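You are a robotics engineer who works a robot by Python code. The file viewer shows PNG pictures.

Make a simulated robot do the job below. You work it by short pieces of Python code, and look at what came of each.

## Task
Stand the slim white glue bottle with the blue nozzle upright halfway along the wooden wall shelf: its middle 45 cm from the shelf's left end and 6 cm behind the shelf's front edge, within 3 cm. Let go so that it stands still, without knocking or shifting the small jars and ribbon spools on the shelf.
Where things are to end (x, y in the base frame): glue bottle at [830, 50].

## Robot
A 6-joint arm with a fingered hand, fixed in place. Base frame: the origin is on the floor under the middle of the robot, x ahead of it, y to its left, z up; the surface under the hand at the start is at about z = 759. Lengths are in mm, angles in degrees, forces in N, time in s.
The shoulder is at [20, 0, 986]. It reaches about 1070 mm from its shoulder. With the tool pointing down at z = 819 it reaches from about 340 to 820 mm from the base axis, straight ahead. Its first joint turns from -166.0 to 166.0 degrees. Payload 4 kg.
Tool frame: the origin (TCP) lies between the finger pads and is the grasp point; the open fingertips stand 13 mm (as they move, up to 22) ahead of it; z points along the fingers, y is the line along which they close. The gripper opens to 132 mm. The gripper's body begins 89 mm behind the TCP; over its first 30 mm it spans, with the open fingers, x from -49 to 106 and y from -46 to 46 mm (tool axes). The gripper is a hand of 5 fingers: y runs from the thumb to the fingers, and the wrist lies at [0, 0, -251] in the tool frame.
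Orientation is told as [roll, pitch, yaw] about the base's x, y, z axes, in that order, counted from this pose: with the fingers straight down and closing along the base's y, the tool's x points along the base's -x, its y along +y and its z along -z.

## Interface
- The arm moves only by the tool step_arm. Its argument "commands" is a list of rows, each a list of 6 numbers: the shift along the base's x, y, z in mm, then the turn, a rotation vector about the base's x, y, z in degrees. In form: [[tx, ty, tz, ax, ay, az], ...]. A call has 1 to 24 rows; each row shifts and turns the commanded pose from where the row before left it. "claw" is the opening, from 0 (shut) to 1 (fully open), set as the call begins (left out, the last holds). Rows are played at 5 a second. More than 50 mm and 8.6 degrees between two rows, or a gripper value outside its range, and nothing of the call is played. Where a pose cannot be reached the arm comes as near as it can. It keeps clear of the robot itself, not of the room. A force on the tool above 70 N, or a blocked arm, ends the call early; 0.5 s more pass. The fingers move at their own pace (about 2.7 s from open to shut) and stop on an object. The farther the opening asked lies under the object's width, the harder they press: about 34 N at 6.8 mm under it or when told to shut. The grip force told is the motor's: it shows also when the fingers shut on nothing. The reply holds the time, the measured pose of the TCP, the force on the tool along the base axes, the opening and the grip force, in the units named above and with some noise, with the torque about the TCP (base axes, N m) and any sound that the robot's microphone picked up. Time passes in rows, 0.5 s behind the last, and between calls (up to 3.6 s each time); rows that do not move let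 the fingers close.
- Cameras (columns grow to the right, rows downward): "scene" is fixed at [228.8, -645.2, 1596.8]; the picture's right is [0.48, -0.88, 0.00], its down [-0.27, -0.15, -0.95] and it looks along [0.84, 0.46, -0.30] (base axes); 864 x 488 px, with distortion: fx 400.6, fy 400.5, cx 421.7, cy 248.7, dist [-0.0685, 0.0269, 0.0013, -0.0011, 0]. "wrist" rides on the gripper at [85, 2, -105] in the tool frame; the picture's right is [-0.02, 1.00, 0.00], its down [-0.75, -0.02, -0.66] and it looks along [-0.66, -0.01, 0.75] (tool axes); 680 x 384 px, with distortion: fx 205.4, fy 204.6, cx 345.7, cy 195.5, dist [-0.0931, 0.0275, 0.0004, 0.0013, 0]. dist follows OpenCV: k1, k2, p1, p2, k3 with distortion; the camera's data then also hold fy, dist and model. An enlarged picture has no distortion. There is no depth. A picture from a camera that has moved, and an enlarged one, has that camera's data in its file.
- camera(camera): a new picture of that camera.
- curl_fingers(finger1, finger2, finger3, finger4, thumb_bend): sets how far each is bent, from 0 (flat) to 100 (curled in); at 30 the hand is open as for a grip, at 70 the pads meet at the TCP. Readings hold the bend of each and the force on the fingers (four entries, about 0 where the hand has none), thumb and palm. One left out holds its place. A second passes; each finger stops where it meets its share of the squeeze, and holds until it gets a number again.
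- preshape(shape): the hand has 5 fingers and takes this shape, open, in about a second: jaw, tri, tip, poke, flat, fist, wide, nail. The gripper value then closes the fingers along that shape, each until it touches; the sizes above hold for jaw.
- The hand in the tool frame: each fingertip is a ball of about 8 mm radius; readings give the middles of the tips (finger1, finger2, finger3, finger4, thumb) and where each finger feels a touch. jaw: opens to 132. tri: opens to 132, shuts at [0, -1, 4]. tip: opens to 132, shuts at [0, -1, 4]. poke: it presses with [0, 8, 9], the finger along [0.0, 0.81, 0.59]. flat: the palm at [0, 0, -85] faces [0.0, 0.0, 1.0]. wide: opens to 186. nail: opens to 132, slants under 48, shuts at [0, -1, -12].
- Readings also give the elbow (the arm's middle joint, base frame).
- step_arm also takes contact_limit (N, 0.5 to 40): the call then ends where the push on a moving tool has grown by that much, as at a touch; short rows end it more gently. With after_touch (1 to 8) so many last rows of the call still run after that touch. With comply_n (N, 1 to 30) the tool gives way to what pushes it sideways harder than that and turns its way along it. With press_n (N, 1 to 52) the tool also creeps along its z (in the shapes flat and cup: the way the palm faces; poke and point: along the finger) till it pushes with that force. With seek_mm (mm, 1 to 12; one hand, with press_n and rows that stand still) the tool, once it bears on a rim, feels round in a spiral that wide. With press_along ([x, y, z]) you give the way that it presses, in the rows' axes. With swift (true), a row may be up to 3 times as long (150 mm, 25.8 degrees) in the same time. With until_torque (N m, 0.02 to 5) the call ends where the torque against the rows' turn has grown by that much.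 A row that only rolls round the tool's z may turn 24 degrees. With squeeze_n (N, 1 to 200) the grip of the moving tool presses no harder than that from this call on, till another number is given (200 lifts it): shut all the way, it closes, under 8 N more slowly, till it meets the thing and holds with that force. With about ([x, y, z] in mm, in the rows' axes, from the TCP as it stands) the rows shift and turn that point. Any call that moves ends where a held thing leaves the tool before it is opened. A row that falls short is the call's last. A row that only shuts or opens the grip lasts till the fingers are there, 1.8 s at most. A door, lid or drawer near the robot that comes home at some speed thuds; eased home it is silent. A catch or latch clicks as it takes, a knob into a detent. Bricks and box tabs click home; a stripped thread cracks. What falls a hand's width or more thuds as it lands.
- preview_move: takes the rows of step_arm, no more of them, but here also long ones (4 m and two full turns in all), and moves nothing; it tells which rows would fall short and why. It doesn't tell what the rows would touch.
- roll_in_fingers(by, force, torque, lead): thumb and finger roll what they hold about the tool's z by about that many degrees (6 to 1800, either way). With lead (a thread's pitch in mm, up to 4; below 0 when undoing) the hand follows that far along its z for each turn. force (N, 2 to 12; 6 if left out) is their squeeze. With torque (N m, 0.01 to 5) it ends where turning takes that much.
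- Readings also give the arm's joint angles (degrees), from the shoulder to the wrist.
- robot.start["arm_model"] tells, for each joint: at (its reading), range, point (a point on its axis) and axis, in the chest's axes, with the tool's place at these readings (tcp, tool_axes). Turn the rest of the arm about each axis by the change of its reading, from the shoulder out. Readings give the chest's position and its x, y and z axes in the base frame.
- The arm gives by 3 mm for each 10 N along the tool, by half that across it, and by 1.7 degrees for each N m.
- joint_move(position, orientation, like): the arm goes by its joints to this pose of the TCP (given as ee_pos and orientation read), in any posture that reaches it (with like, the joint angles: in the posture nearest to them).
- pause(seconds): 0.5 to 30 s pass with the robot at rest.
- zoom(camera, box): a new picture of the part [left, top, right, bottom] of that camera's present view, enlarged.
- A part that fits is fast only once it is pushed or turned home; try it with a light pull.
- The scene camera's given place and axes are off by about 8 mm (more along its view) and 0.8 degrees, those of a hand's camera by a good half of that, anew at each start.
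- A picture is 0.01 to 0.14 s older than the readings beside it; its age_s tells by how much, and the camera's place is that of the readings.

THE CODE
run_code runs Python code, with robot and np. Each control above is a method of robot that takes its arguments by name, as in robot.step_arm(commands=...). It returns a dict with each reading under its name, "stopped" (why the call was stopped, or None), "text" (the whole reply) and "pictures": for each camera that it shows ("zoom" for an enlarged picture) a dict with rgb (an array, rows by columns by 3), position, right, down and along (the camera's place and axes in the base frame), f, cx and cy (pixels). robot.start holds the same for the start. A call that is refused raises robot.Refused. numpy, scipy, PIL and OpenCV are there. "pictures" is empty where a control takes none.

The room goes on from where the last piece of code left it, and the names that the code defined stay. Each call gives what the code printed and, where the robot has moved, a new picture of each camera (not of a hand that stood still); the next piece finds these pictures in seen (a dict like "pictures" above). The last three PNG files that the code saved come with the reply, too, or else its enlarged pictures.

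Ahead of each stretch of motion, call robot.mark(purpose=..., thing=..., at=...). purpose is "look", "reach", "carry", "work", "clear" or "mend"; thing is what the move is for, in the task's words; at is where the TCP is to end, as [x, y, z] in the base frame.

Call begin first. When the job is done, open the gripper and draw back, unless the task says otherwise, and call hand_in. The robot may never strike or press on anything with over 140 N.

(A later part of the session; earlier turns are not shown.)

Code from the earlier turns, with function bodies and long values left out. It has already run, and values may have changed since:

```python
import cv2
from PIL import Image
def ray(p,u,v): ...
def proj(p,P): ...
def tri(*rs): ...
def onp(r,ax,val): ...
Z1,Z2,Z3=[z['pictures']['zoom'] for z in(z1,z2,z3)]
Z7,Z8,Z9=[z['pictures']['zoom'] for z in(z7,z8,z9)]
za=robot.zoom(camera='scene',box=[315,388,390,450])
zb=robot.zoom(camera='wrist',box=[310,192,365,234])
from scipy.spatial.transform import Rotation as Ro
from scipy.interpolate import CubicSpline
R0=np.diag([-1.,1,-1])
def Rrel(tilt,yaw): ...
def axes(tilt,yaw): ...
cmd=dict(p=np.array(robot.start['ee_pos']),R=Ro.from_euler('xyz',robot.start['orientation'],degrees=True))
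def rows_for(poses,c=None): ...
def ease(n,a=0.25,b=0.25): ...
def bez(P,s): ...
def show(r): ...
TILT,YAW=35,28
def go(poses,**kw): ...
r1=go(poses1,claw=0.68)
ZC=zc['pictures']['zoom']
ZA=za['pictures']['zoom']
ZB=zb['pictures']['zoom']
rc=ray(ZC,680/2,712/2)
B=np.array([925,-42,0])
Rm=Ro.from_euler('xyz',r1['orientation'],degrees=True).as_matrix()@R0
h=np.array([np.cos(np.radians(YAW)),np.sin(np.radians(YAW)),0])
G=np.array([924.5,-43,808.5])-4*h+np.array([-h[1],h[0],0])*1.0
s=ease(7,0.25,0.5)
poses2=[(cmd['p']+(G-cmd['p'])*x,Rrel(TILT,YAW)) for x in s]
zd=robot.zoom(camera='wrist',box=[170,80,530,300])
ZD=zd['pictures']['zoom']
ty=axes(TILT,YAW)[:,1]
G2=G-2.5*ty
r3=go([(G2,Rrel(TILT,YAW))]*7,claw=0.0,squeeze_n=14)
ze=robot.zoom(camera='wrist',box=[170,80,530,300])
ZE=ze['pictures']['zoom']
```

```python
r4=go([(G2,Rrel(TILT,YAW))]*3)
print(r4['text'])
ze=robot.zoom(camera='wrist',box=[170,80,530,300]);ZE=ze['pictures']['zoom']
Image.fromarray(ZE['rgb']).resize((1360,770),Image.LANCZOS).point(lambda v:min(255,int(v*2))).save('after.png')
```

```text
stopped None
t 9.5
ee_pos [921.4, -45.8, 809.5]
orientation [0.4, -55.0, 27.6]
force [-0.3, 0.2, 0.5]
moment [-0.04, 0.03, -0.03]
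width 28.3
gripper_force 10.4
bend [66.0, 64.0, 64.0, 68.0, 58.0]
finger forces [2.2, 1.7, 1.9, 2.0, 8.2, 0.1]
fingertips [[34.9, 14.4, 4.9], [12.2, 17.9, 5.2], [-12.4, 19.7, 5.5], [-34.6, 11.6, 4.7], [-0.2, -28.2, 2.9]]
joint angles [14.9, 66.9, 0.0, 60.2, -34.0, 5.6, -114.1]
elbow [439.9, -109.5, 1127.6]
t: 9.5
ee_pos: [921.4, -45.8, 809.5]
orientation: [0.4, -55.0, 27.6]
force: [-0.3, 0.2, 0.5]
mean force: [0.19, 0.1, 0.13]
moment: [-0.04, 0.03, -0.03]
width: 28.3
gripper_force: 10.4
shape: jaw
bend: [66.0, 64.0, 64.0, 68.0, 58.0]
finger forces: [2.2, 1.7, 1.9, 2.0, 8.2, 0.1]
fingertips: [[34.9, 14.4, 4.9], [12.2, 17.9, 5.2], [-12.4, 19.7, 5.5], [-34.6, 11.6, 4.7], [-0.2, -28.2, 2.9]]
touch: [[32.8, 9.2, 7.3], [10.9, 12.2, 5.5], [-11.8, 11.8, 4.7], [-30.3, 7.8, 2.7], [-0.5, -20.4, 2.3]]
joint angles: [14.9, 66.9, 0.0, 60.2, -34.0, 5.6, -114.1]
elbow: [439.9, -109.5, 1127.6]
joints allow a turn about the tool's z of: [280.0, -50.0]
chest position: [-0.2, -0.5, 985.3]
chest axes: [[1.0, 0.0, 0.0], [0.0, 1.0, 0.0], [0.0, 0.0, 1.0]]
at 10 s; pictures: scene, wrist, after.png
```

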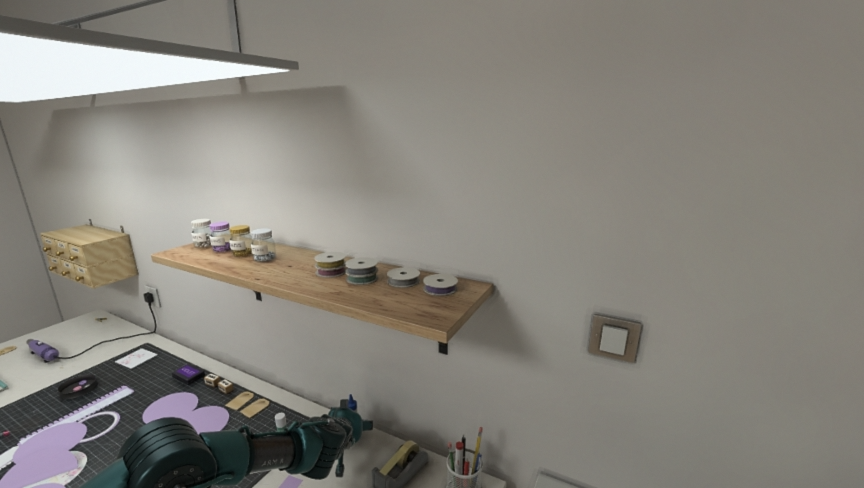

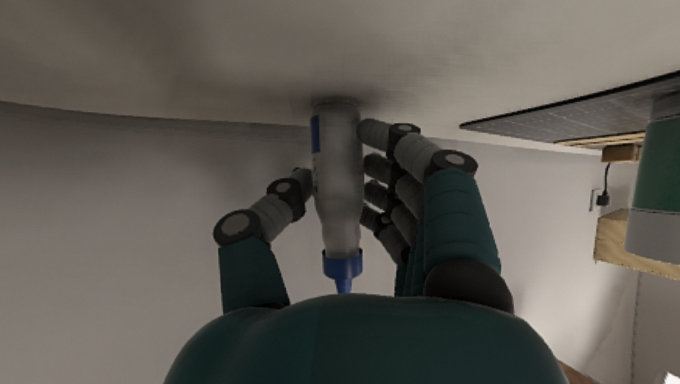

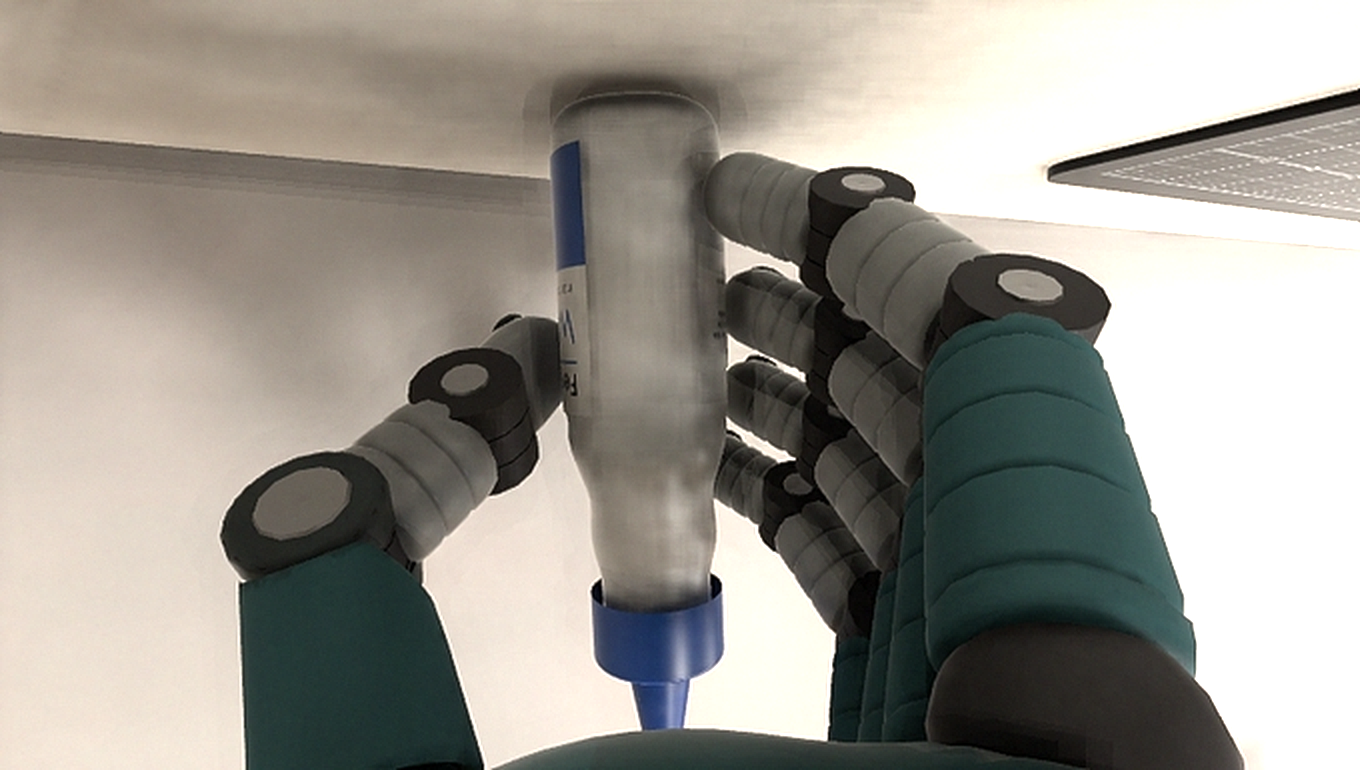

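```python
def spl(P,s):
    P=np.array(P,float);d=np.r_[0,np.cumsum(np.linalg.norm(np.diff(P,axis=0),axis=1)**0.5)]
    cs=CubicSpline(d,P,bc_type='natural');T=np.linspace(0,d[-1],800);X=cs(T);L=np.r_[0,np.cumsum(np.linalg.norm(np.diff(X,axis=0),axis=1))]
    return [cs(np.interp(x*L[-1],L,T)) for x in s],X
YP=3
hp=np.array([np.cos(np.radians(YP)),np.sin(np.radians(YP)),0]);tyP=axes(TILT,YP)[:,1]
PL=np.array([830,50,1309.])-4*hp+4*tyP
H=PL+[0,0,27]
s=ease(24,0.2,0.22)
pos,X=spl([G2,G2+[-8,-3,35],[810,-40,955],[690,-5,1125],[668,22,1275],[715,40,1357],[795,51,1358],H],s)
m=(X[:,2]>1130)&(X[:,2]<1335)&(np.arange(800)<650);print('max x beside the shelf edge',X[m,0].max(),'top z',X[:,2].max())
print('base clearance over edge',(X[(X[:,0]>725)&(X[:,2]>1200),2]-53.5-1256).min())
poses3=[(p,Rrel(TILT,YAW+(YP-YAW)*np.clip((x-0.05)/0.8,0,1))) for p,x in zip(pos,s)]
rows3=rows_for(poses3);print(np.array(pos).round(),np.linalg.norm(np.array(rows3)[:,:3],axis=1).round())
pv=robot.preview_move(commands=rows3)['text'];print(pv)
if 'every row is in reach' in pv and X[m,0].max()<700 and np.linalg.norm(np.array(rows3)[:,:3],axis=1).max()<50:
    robot.mark(purpose='carry',thing='glue bottle',at=PL.round(1).tolist())
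    r5=go(poses3);print(r5['text'])
    zf=robot.zoom(camera='wrist',box=[170,80,530,300]);ZF=zf['pictures']['zoom']
    Image.fromarray(ZF['rgb']).resize((1360,770),Image.LANCZOS).save('hover.png')
    zg=robot.zoom(camera='scene',box=[200,185,380,305]);ZG=zg['pictures']['zoom']
    Image.fromarray(ZG['rgb']).save('hover_s.png')
```

```text
max x beside the shelf edge 689.9533744380789 top z 1365.3025802286425
base clearance over edge 26.5
[[ 9.210e+02 -4.700e+01  8.170e+02]
 [ 9.190e+02 -4.900e+01  8.320e+02]
 [ 9.080e+02 -4.900e+01  8.520e+02]
 [ 8.890e+02 -4.900e+01  8.760e+02]
 [ 8.620e+02 -4.700e+01  9.030e+02]
 [ 8.340e+02 -4.400e+01  9.300e+02]
 [ 8.070e+02 -3.900e+01  9.590e+02]
 [ 7.800e+02 -3.400e+01  9.880e+02]
 [ 7.550e+02 -2.800e+01  1.018e+03]
 [ 7.320e+02 -2.100e+01  1.050e+03]
 [ 7.110e+02 -1.400e+01  1.083e+03]
 [ 6.930e+02 -7.000e+00  1.118e+03]
 [ 6.790e+02  1.000e+00  1.154e+03]
 [ 6.700e+02  8.000e+00  1.192e+03]
 [ 6.660e+02  1.400e+01  1.231e+03]
 [ 6.670e+02  2.100e+01  1.270e+03]
 [ 6.760e+02  2.800e+01  1.308e+03]
 [ 6.960e+02  3.500e+01  1.342e+03]
 [ 7.280e+02  4.200e+01  1.362e+03]
 [ 7.620e+02  4.700e+01  1.365e+03]
 [ 7.900e+02  5.000e+01  1.360e+03]
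 [ 8.090e+02  5.200e+01  1.351e+03]
 [ 8.200e+02  5.300e+01  1.342e+03]
 [ 8.260e+02  5.400e+01  1.336e+03]] [ 8. 16. 23. 30. 38. 40. 40. 40. 40. 40. 40. 40. 40. 40. 40. 40. 40. 40.
 39. 34. 28. 21. 15.  8.]
every row is in reach
fingertips at the last pose, as now bent (base frame): [[808.0, 68.0, 1304.0], [821.0, 71.0, 1323.0], [835.0, 73.0, 1343.0], [848.0, 67.0, 1362.0], [829.0, 25.0, 1334.0]]
stopped None
t 14.8
ee_pos [825.6, 53.2, 1337.1]
orientation [0.1, -54.9, 2.8]
force [-0.7, -0.3, -1.1]
moment [-0.02, -0.03, -0.01]
width 26.8
gripper_force 14.2
bend [67.0, 64.0, 64.0, 68.0, 59.0]
finger forces [2.6, 3.6, 3.4, 2.4, 12.0, 0.2]
fingertips [[35.7, 13.7, 5.5], [11.5, 18.3, 4.0], [-12.6, 18.1, 5.0], [-34.6, 11.6, 4.7], [0.5, -27.7, 3.2]]
joint angles [-4.3, 30.0, 0.0, 46.6, 1.6, 48.3, -90.4]
elbow [281.3, 22.0, 1358.4]
t: 14.8
ee_pos: [825.6, 53.2, 1337.1]
orientation: [0.1, -54.9, 2.8]
force: [-0.7, -0.3, -1.1]
moment: [-0.02, -0.03, -0.01]
width: 26.8
gripper_force: 14.2
shape: jaw
bend: [67.0, 64.0, 64.0, 68.0, 59.0]
finger forces: [2.6, 3.6, 3.4, 2.4, 12.0, 0.2]
fingertips: [[35.7, 13.7, 5.5], [11.5, 18.3, 4.0], [-12.6, 18.1, 5.0], [-34.6, 11.6, 4.7], [0.5, -27.7, 3.2]]
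touch: [[31.9, 9.1, 7.1], [11.1, 12.5, 4.6], [-12.0, 12.4, 4.7], [-30.9, 7.1, 3.7], [0.1, -21.1, 2.4]]
joint angles: [-4.3, 30.0, 0.0, 46.6, 1.6, 48.3, -90.4]
elbow: [281.3, 22.0, 1358.4]
joints allow a turn about the tool's z of: [260.0, -80.0]
chest position: [-0.2, -0.5, 985.3]
chest axes: [[1.0, 0.0, 0.0], [0.0, 1.0, 0.0], [0.0, 0.0, 1.0]]
at 15 s; pictures: scene, wrist, hover.png, hover_s.png
```

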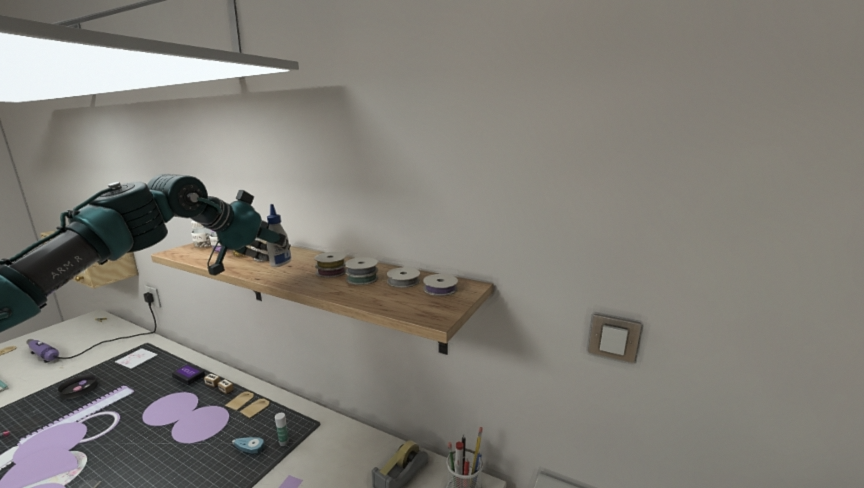

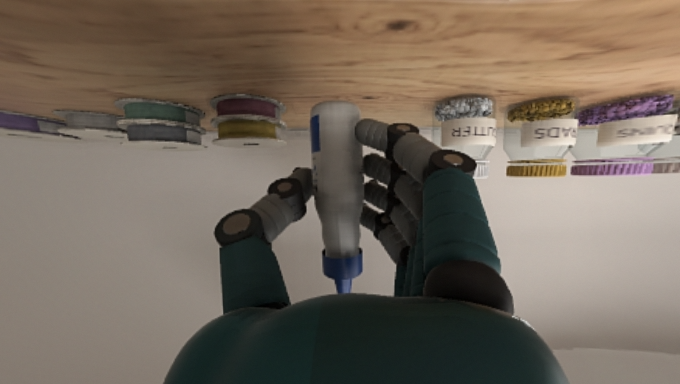

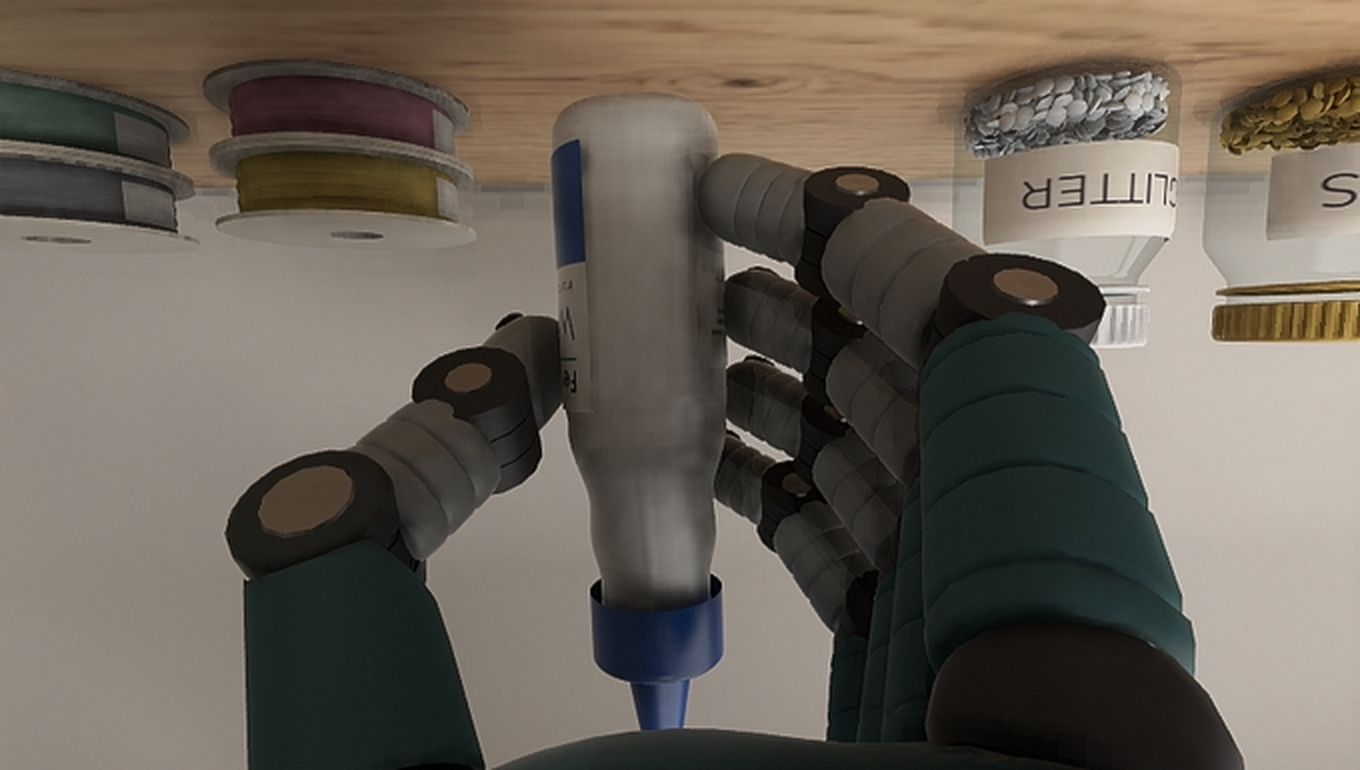

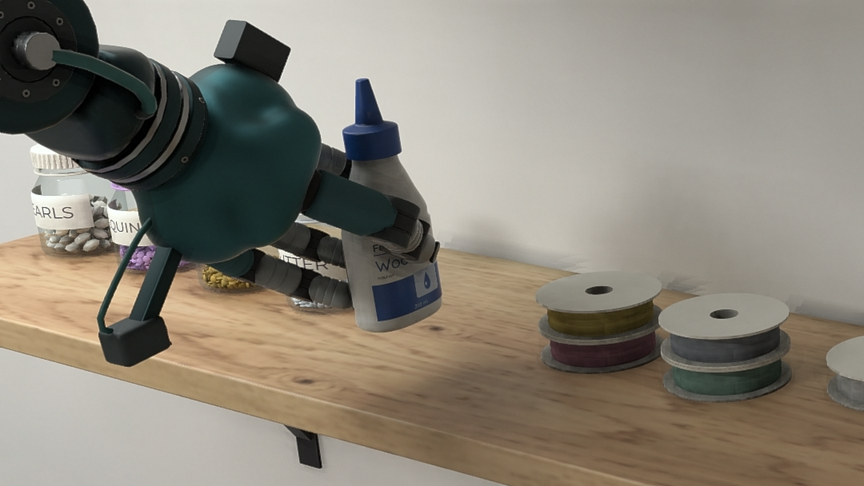

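```python
for z in (1283,1340,1395,1420): print(z,proj(ZG,[830,50,z]).round(1),(proj(ZF,[830,50,z])*2).round(1))
print('cap',tri(ray(ZG,372,141),ray(ZF,657/2,625/2)))
print('knot',tri(ray(ZG,307,381),ray(seen['wrist'],399,25)))
print('spool hole',tri(ray(ZG,599,290),ray(ZF,356/2,236/2)))
print('base',tri(ray(ZG,399,313),ray(ZF,636/2,130/2)))
```

```text
1283 [406.3 325.5] [640.7 123.5]
1340 [395.6 230.5] [646.2 402. ]
1395 [384.9 135.3] [651.1 648.7]
1420 [379.9  90.8] [653.2 754.4]
cap (array([ 825.6,   52.9, 1390.2]), [2.9, 2.9])
knot (array([ 779.8,   76.8, 1261.2]), [0.1, 0.1])
spool hole (array([ 898. ,  -35.8, 1296.5]), [1.8, 1.8])
base (array([ 825.1,   49.6, 1288.9]), [3.1, 3.1])
at 15 s; pictures: none, as the robot has not moved
```

```python
robot.mark(purpose='carry',thing='glue bottle',at=PL.round(1).tolist())
rows=[[0.3,0,-4,0.25,0.25,0],[0.3,0,-5,0.25,0.25,0],[0.3,0,-5,0.25,0.25,0],[0.3,0,-3.5,0.25,0.25,0],[0,0,-2.5,0,0,0]]+[[0,0,-1.5,0,0,0]]*11
r6=robot.step_arm(commands=rows,contact_limit=2.5);print(r6['text'])
zf=robot.zoom(camera='wrist',box=[170,80,530,300]);ZF2=zf['pictures']['zoom']
Image.fromarray(ZF2['rgb']).resize((1360,770),Image.LANCZOS).save('down.png')
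zg=robot.zoom(camera='scene',box=[200,185,380,305]);ZG2=zg['pictures']['zoom']
Image.fromarray(ZG2['rgb']).save('down_s.png')
```

```text
t: 17.7
ee_pos: [825.1, 55.2, 1309.7]
orientation: [1.3, -54.2, 1.8]
force: [0.4, 0.1, 1.6]
moment: [-0.01, 0.03, -0.01]
width: 26.8
gripper_force: 13.8
shape: jaw
bend: [67.0, 65.0, 64.0, 68.0, 59.0]
finger forces: [2.8, 3.1, 3.4, 2.9, 12.3, 0.1]
fingertips: [[35.7, 13.7, 5.5], [11.5, 18.3, 4.0], [-12.6, 18.1, 5.0], [-35.4, 11.1, 5.2], [-0.1, -28.9, 2.3]]
touch: [[32.4, 8.7, 7.8], [11.5, 11.5, 5.5], [-11.8, 12.1, 4.5], [-30.3, 6.1, 3.1], [-0.1, -21.2, 3.6]]
joint angles: [-4.1, 29.0, 0.0, 52.4, 0.8, 44.4, -89.2]
elbow: [275.0, 17.4, 1366.0]
joints allow a turn about the tool's z of: [260.0, -80.0]
chest position: [-0.2, -0.5, 985.3]
chest axes: [[1.0, 0.0, 0.0], [0.0, 1.0, 0.0], [0.0, 0.0, 1.0]]
stopped in row 12: the force on the tool changed by as much as was asked; the commanded pose now lies on the row's line, as far along as the tool got
at 18 s; pictures: scene, wrist, down.png, down_s.png
```

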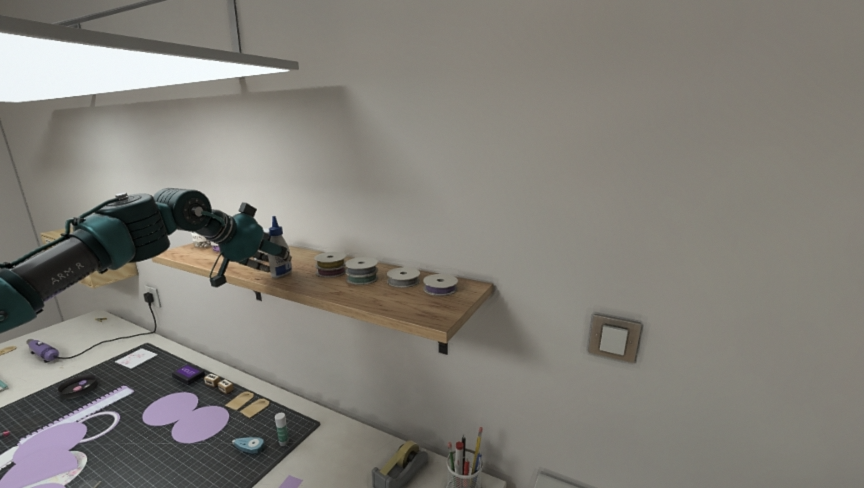

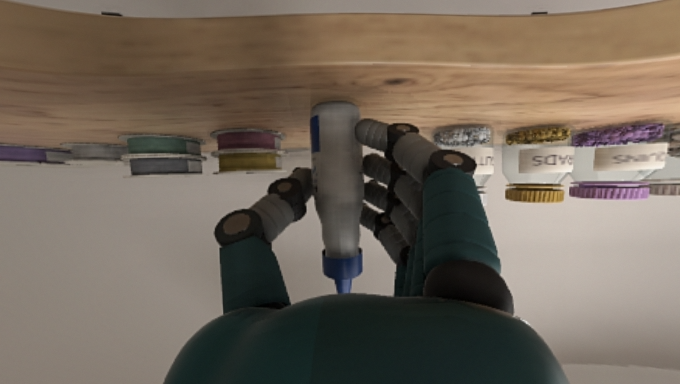

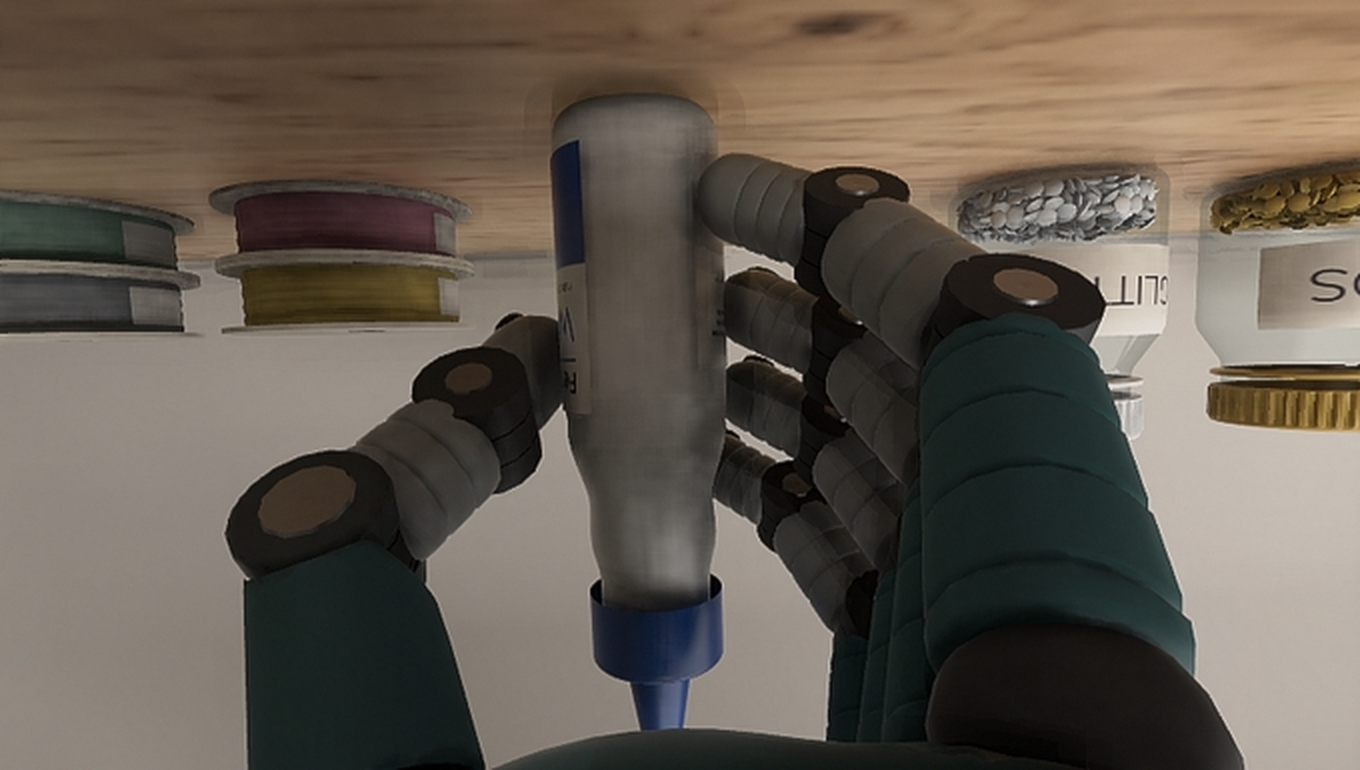

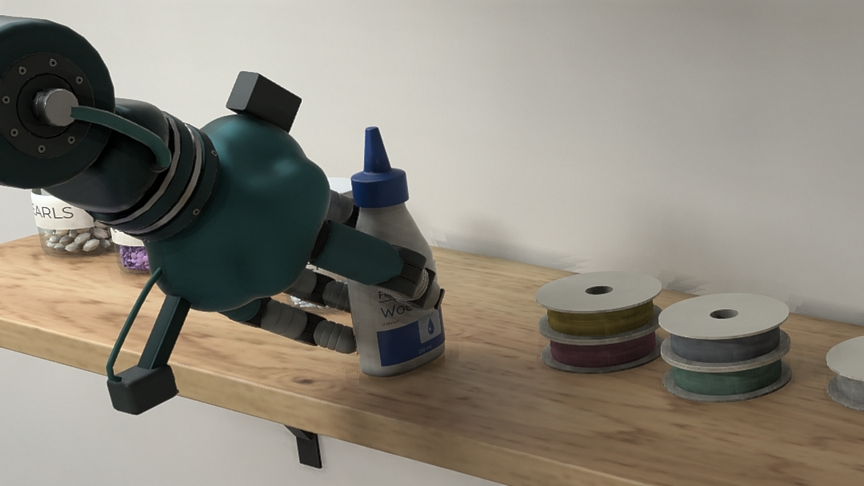

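```python
p0=np.array(r6['ee_pos']);back=np.array([-165,-5,75.])
robot.mark(purpose='clear',thing='glue bottle',at=(p0+back).round(1).tolist())
r7=robot.step_arm(commands=[[0]*6]*4,claw=0.6);show(r7)
if r7['width']>62 and max(r7['finger forces'])<0.6 and not r7['stopped']:
    s=np.r_[0,ease(9,0.4,0.35)]
    r8=robot.step_arm(commands=[list(back*d)+[0,0,0] for d in np.diff(s)]);print(r8['text'])
    zg=robot.zoom(camera='scene',box=[130,190,520,380]);ZH=zg['pictures']['zoom']
    zg=robot.zoom(camera='scene',box=[200,185,380,305]);ZG3=zg['pictures']['zoom']
    zg=robot.zoom(camera='wrist',box=[200,50,490,220]);ZF3=zg['pictures']['zoom']
```

```text
stopped None
t 20.0
ee_pos [824.6, 52.8, 1310.0]
orientation [1.3, -54.2, 1.8]
force [0.5, -0.2, 0.1]
moment [0.01, 0.0, 0.0]
width 79.7
gripper_force 0.0
bend [46.0, 46.0, 46.0, 46.0, 46.0]
finger forces [0.0, 0.0, 0.0, 0.1, 0.0, 0.0]
fingertips [[35.2, 47.6, 5.6], [11.9, 47.1, 4.8], [-10.7, 47.9, 4.9], [-35.1, 46.6, 4.7], [0.5, -50.5, 3.9]]
joint angles [-4.0, 29.1, 0.0, 52.3, 0.7, 44.4, -89.2]
elbow [276.1, 17.8, 1362.3]
t: 22.2
ee_pos: [660.9, 47.5, 1383.0]
orientation: [1.3, -54.3, 1.8]
force: [-0.1, 0.6, -0.2]
moment: [0.0, -0.06, -0.01]
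width: 79.7
gripper_force: 0.1
shape: jaw
bend: [46.0, 46.0, 46.0, 46.0, 46.0]
finger forces: [0.0, 0.0, 0.0, 0.1, 0.0, 0.1]
fingertips: [[35.2, 47.6, 5.6], [11.9, 47.1, 4.8], [-10.7, 47.9, 4.9], [-35.1, 46.6, 4.7], [0.5, -50.5, 3.9]]
joint angles: [-5.1, 6.7, 0.0, 74.1, 1.9, 45.0, -89.4]
elbow: [111.8, 7.5, 1433.1]
joints allow a turn about the tool's z of: [260.0, -80.0]
chest position: [-0.2, -0.5, 985.3]
chest axes: [[1.0, 0.0, 0.0], [0.0, 1.0, 0.0], [0.0, 0.0, 1.0]]
at 22 s; pictures: scene, wrist, 039_zoom.png, 040_zoom.png, 041_zoom.png
```

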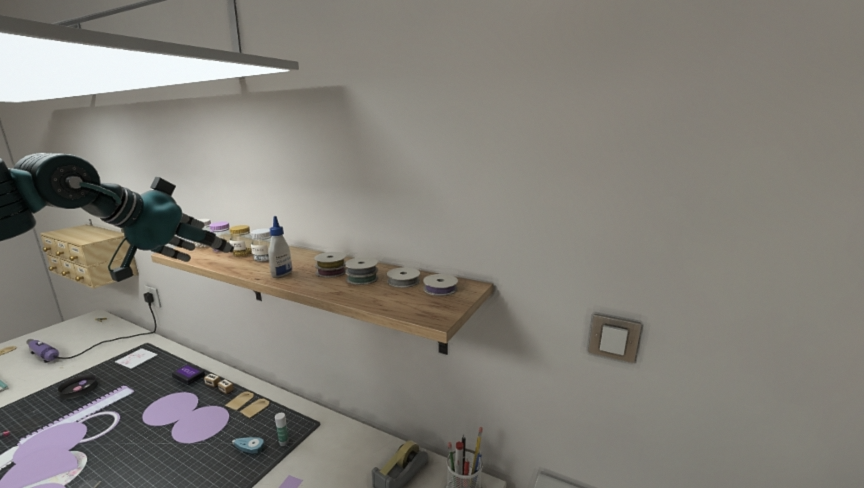

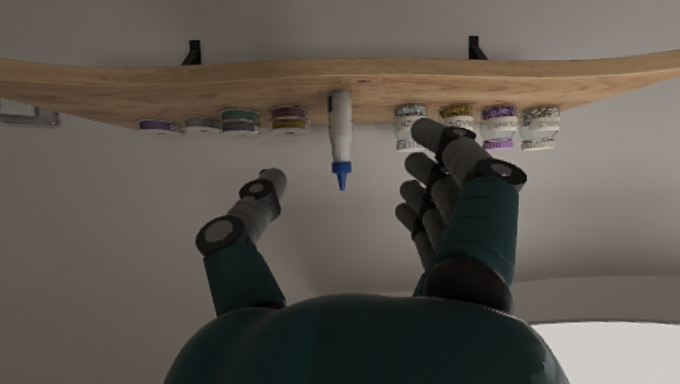

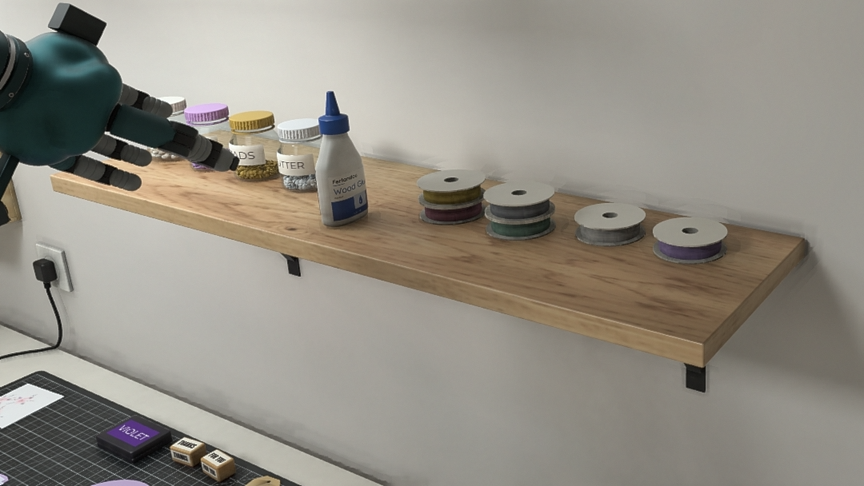

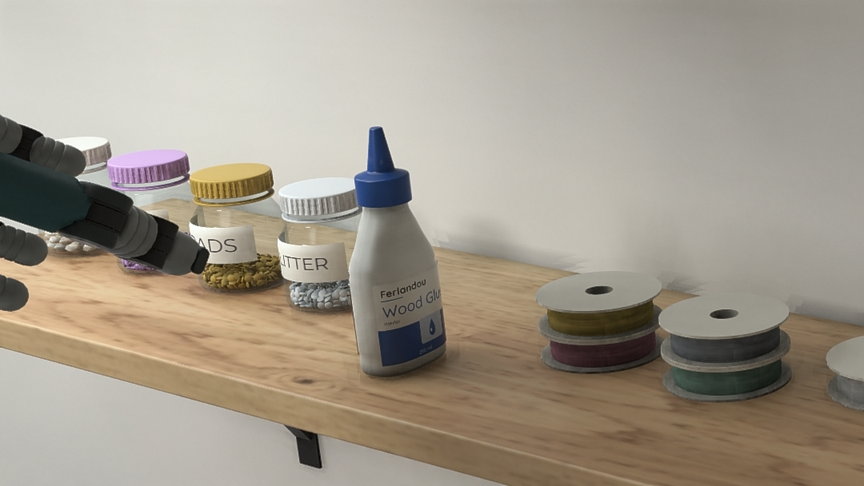

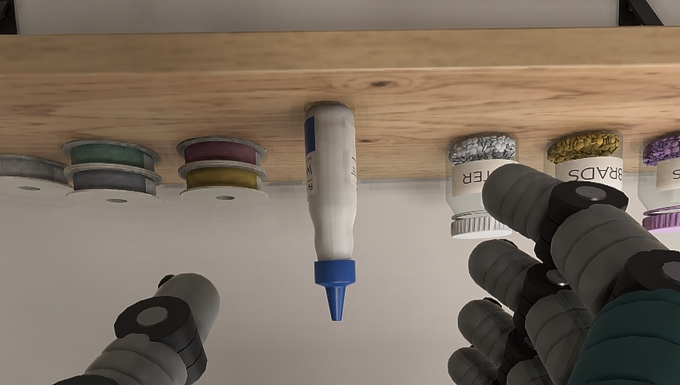

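```python
print('tip',tri(ray(ZG3,376,128),ray(ZF3,336,319)))
print('base',tri(ray(ZG3,402,357),ray(ZF3,330,117)))
print('front edge',onp(ray(ZF3,330,70),2,1256))
zz=robot.zoom(camera='scene',box=[200,185,380,305])['pictures']['zoom']
print('still',cv2.phaseCorrelate(*[cv2.cvtColor(z['rgb'][110:390,340:460],cv2.COLOR_RGB2GRAY).astype(np.float32) for z in(ZG3,zz)]))
for n,(l,t,r,b) in dict(j2=(183,100,232,125),j3=(230,105,278,135),j4=(275,115,315,195),s1=(412,165,488,228),s2=(482,178,560,243),s3=(570,198,650,250),s4=(650,212,732,268)).items():
    print(n,np.round(cv2.phaseCorrelate(*[cv2.cvtColor(z['rgb'][t:b,l:r],cv2.COLOR_RGB2GRAY).astype(np.float32) for z in(Z2,ZH)])[0],2))
d=robot.zoom(camera='scene',box=[250,360,520,488])['pictures']['zoom']
Image.fromarray(np.vstack([Z8['rgb'],d['rgb']])).save('desk.png')
```

```text
tip (array([ 827.1,   51.8, 1397. ]), [2.6, 2.6])
base (array([ 825.1,   51.5, 1262. ]), [2.9, 2.9])
front edge [ 769.4   50.8 1256. ]
still ((0.00698764346905989, 0.002426153250127072), 0.9906563483454564)
j2 [-0.01  0.36]
j3 [ 0.   -0.01]
j4 [ 0.02 -0.01]
s1 [ 0.01 -0.05]
s2 [ 0.01 -0.01]
s3 [0.05 0.02]
s4 [0.01 0.01]
at 22 s; pictures: desk.png
```

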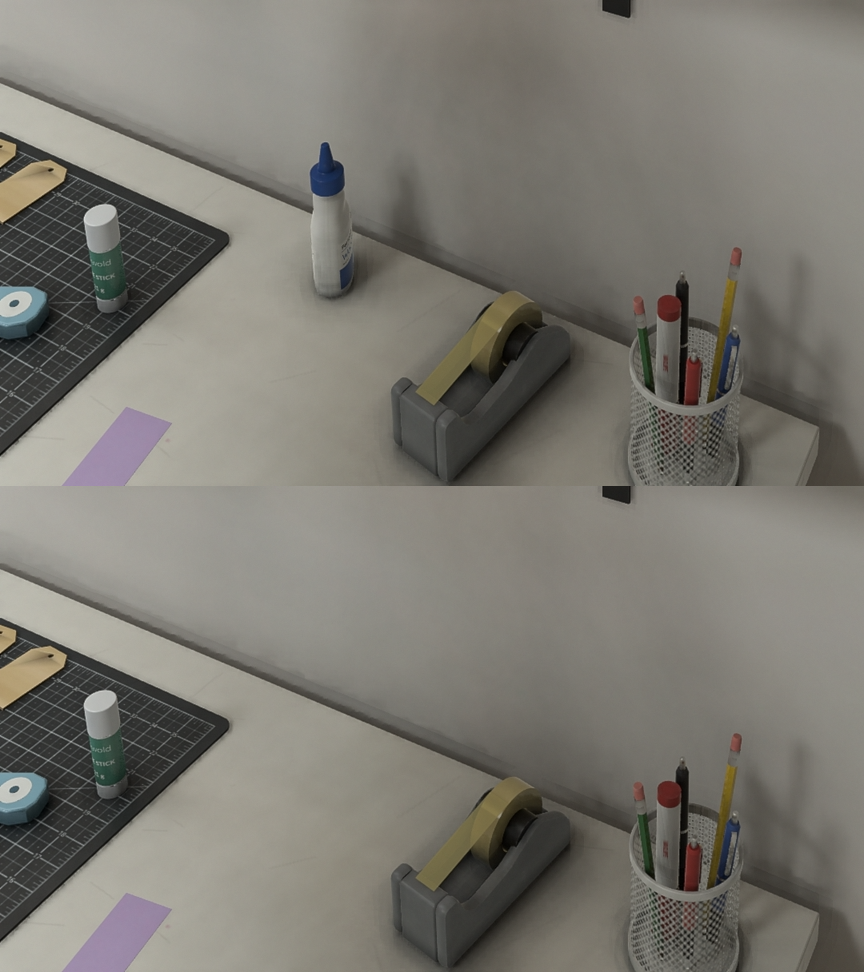

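Request:
hand_in()

```text
Handed in.
```

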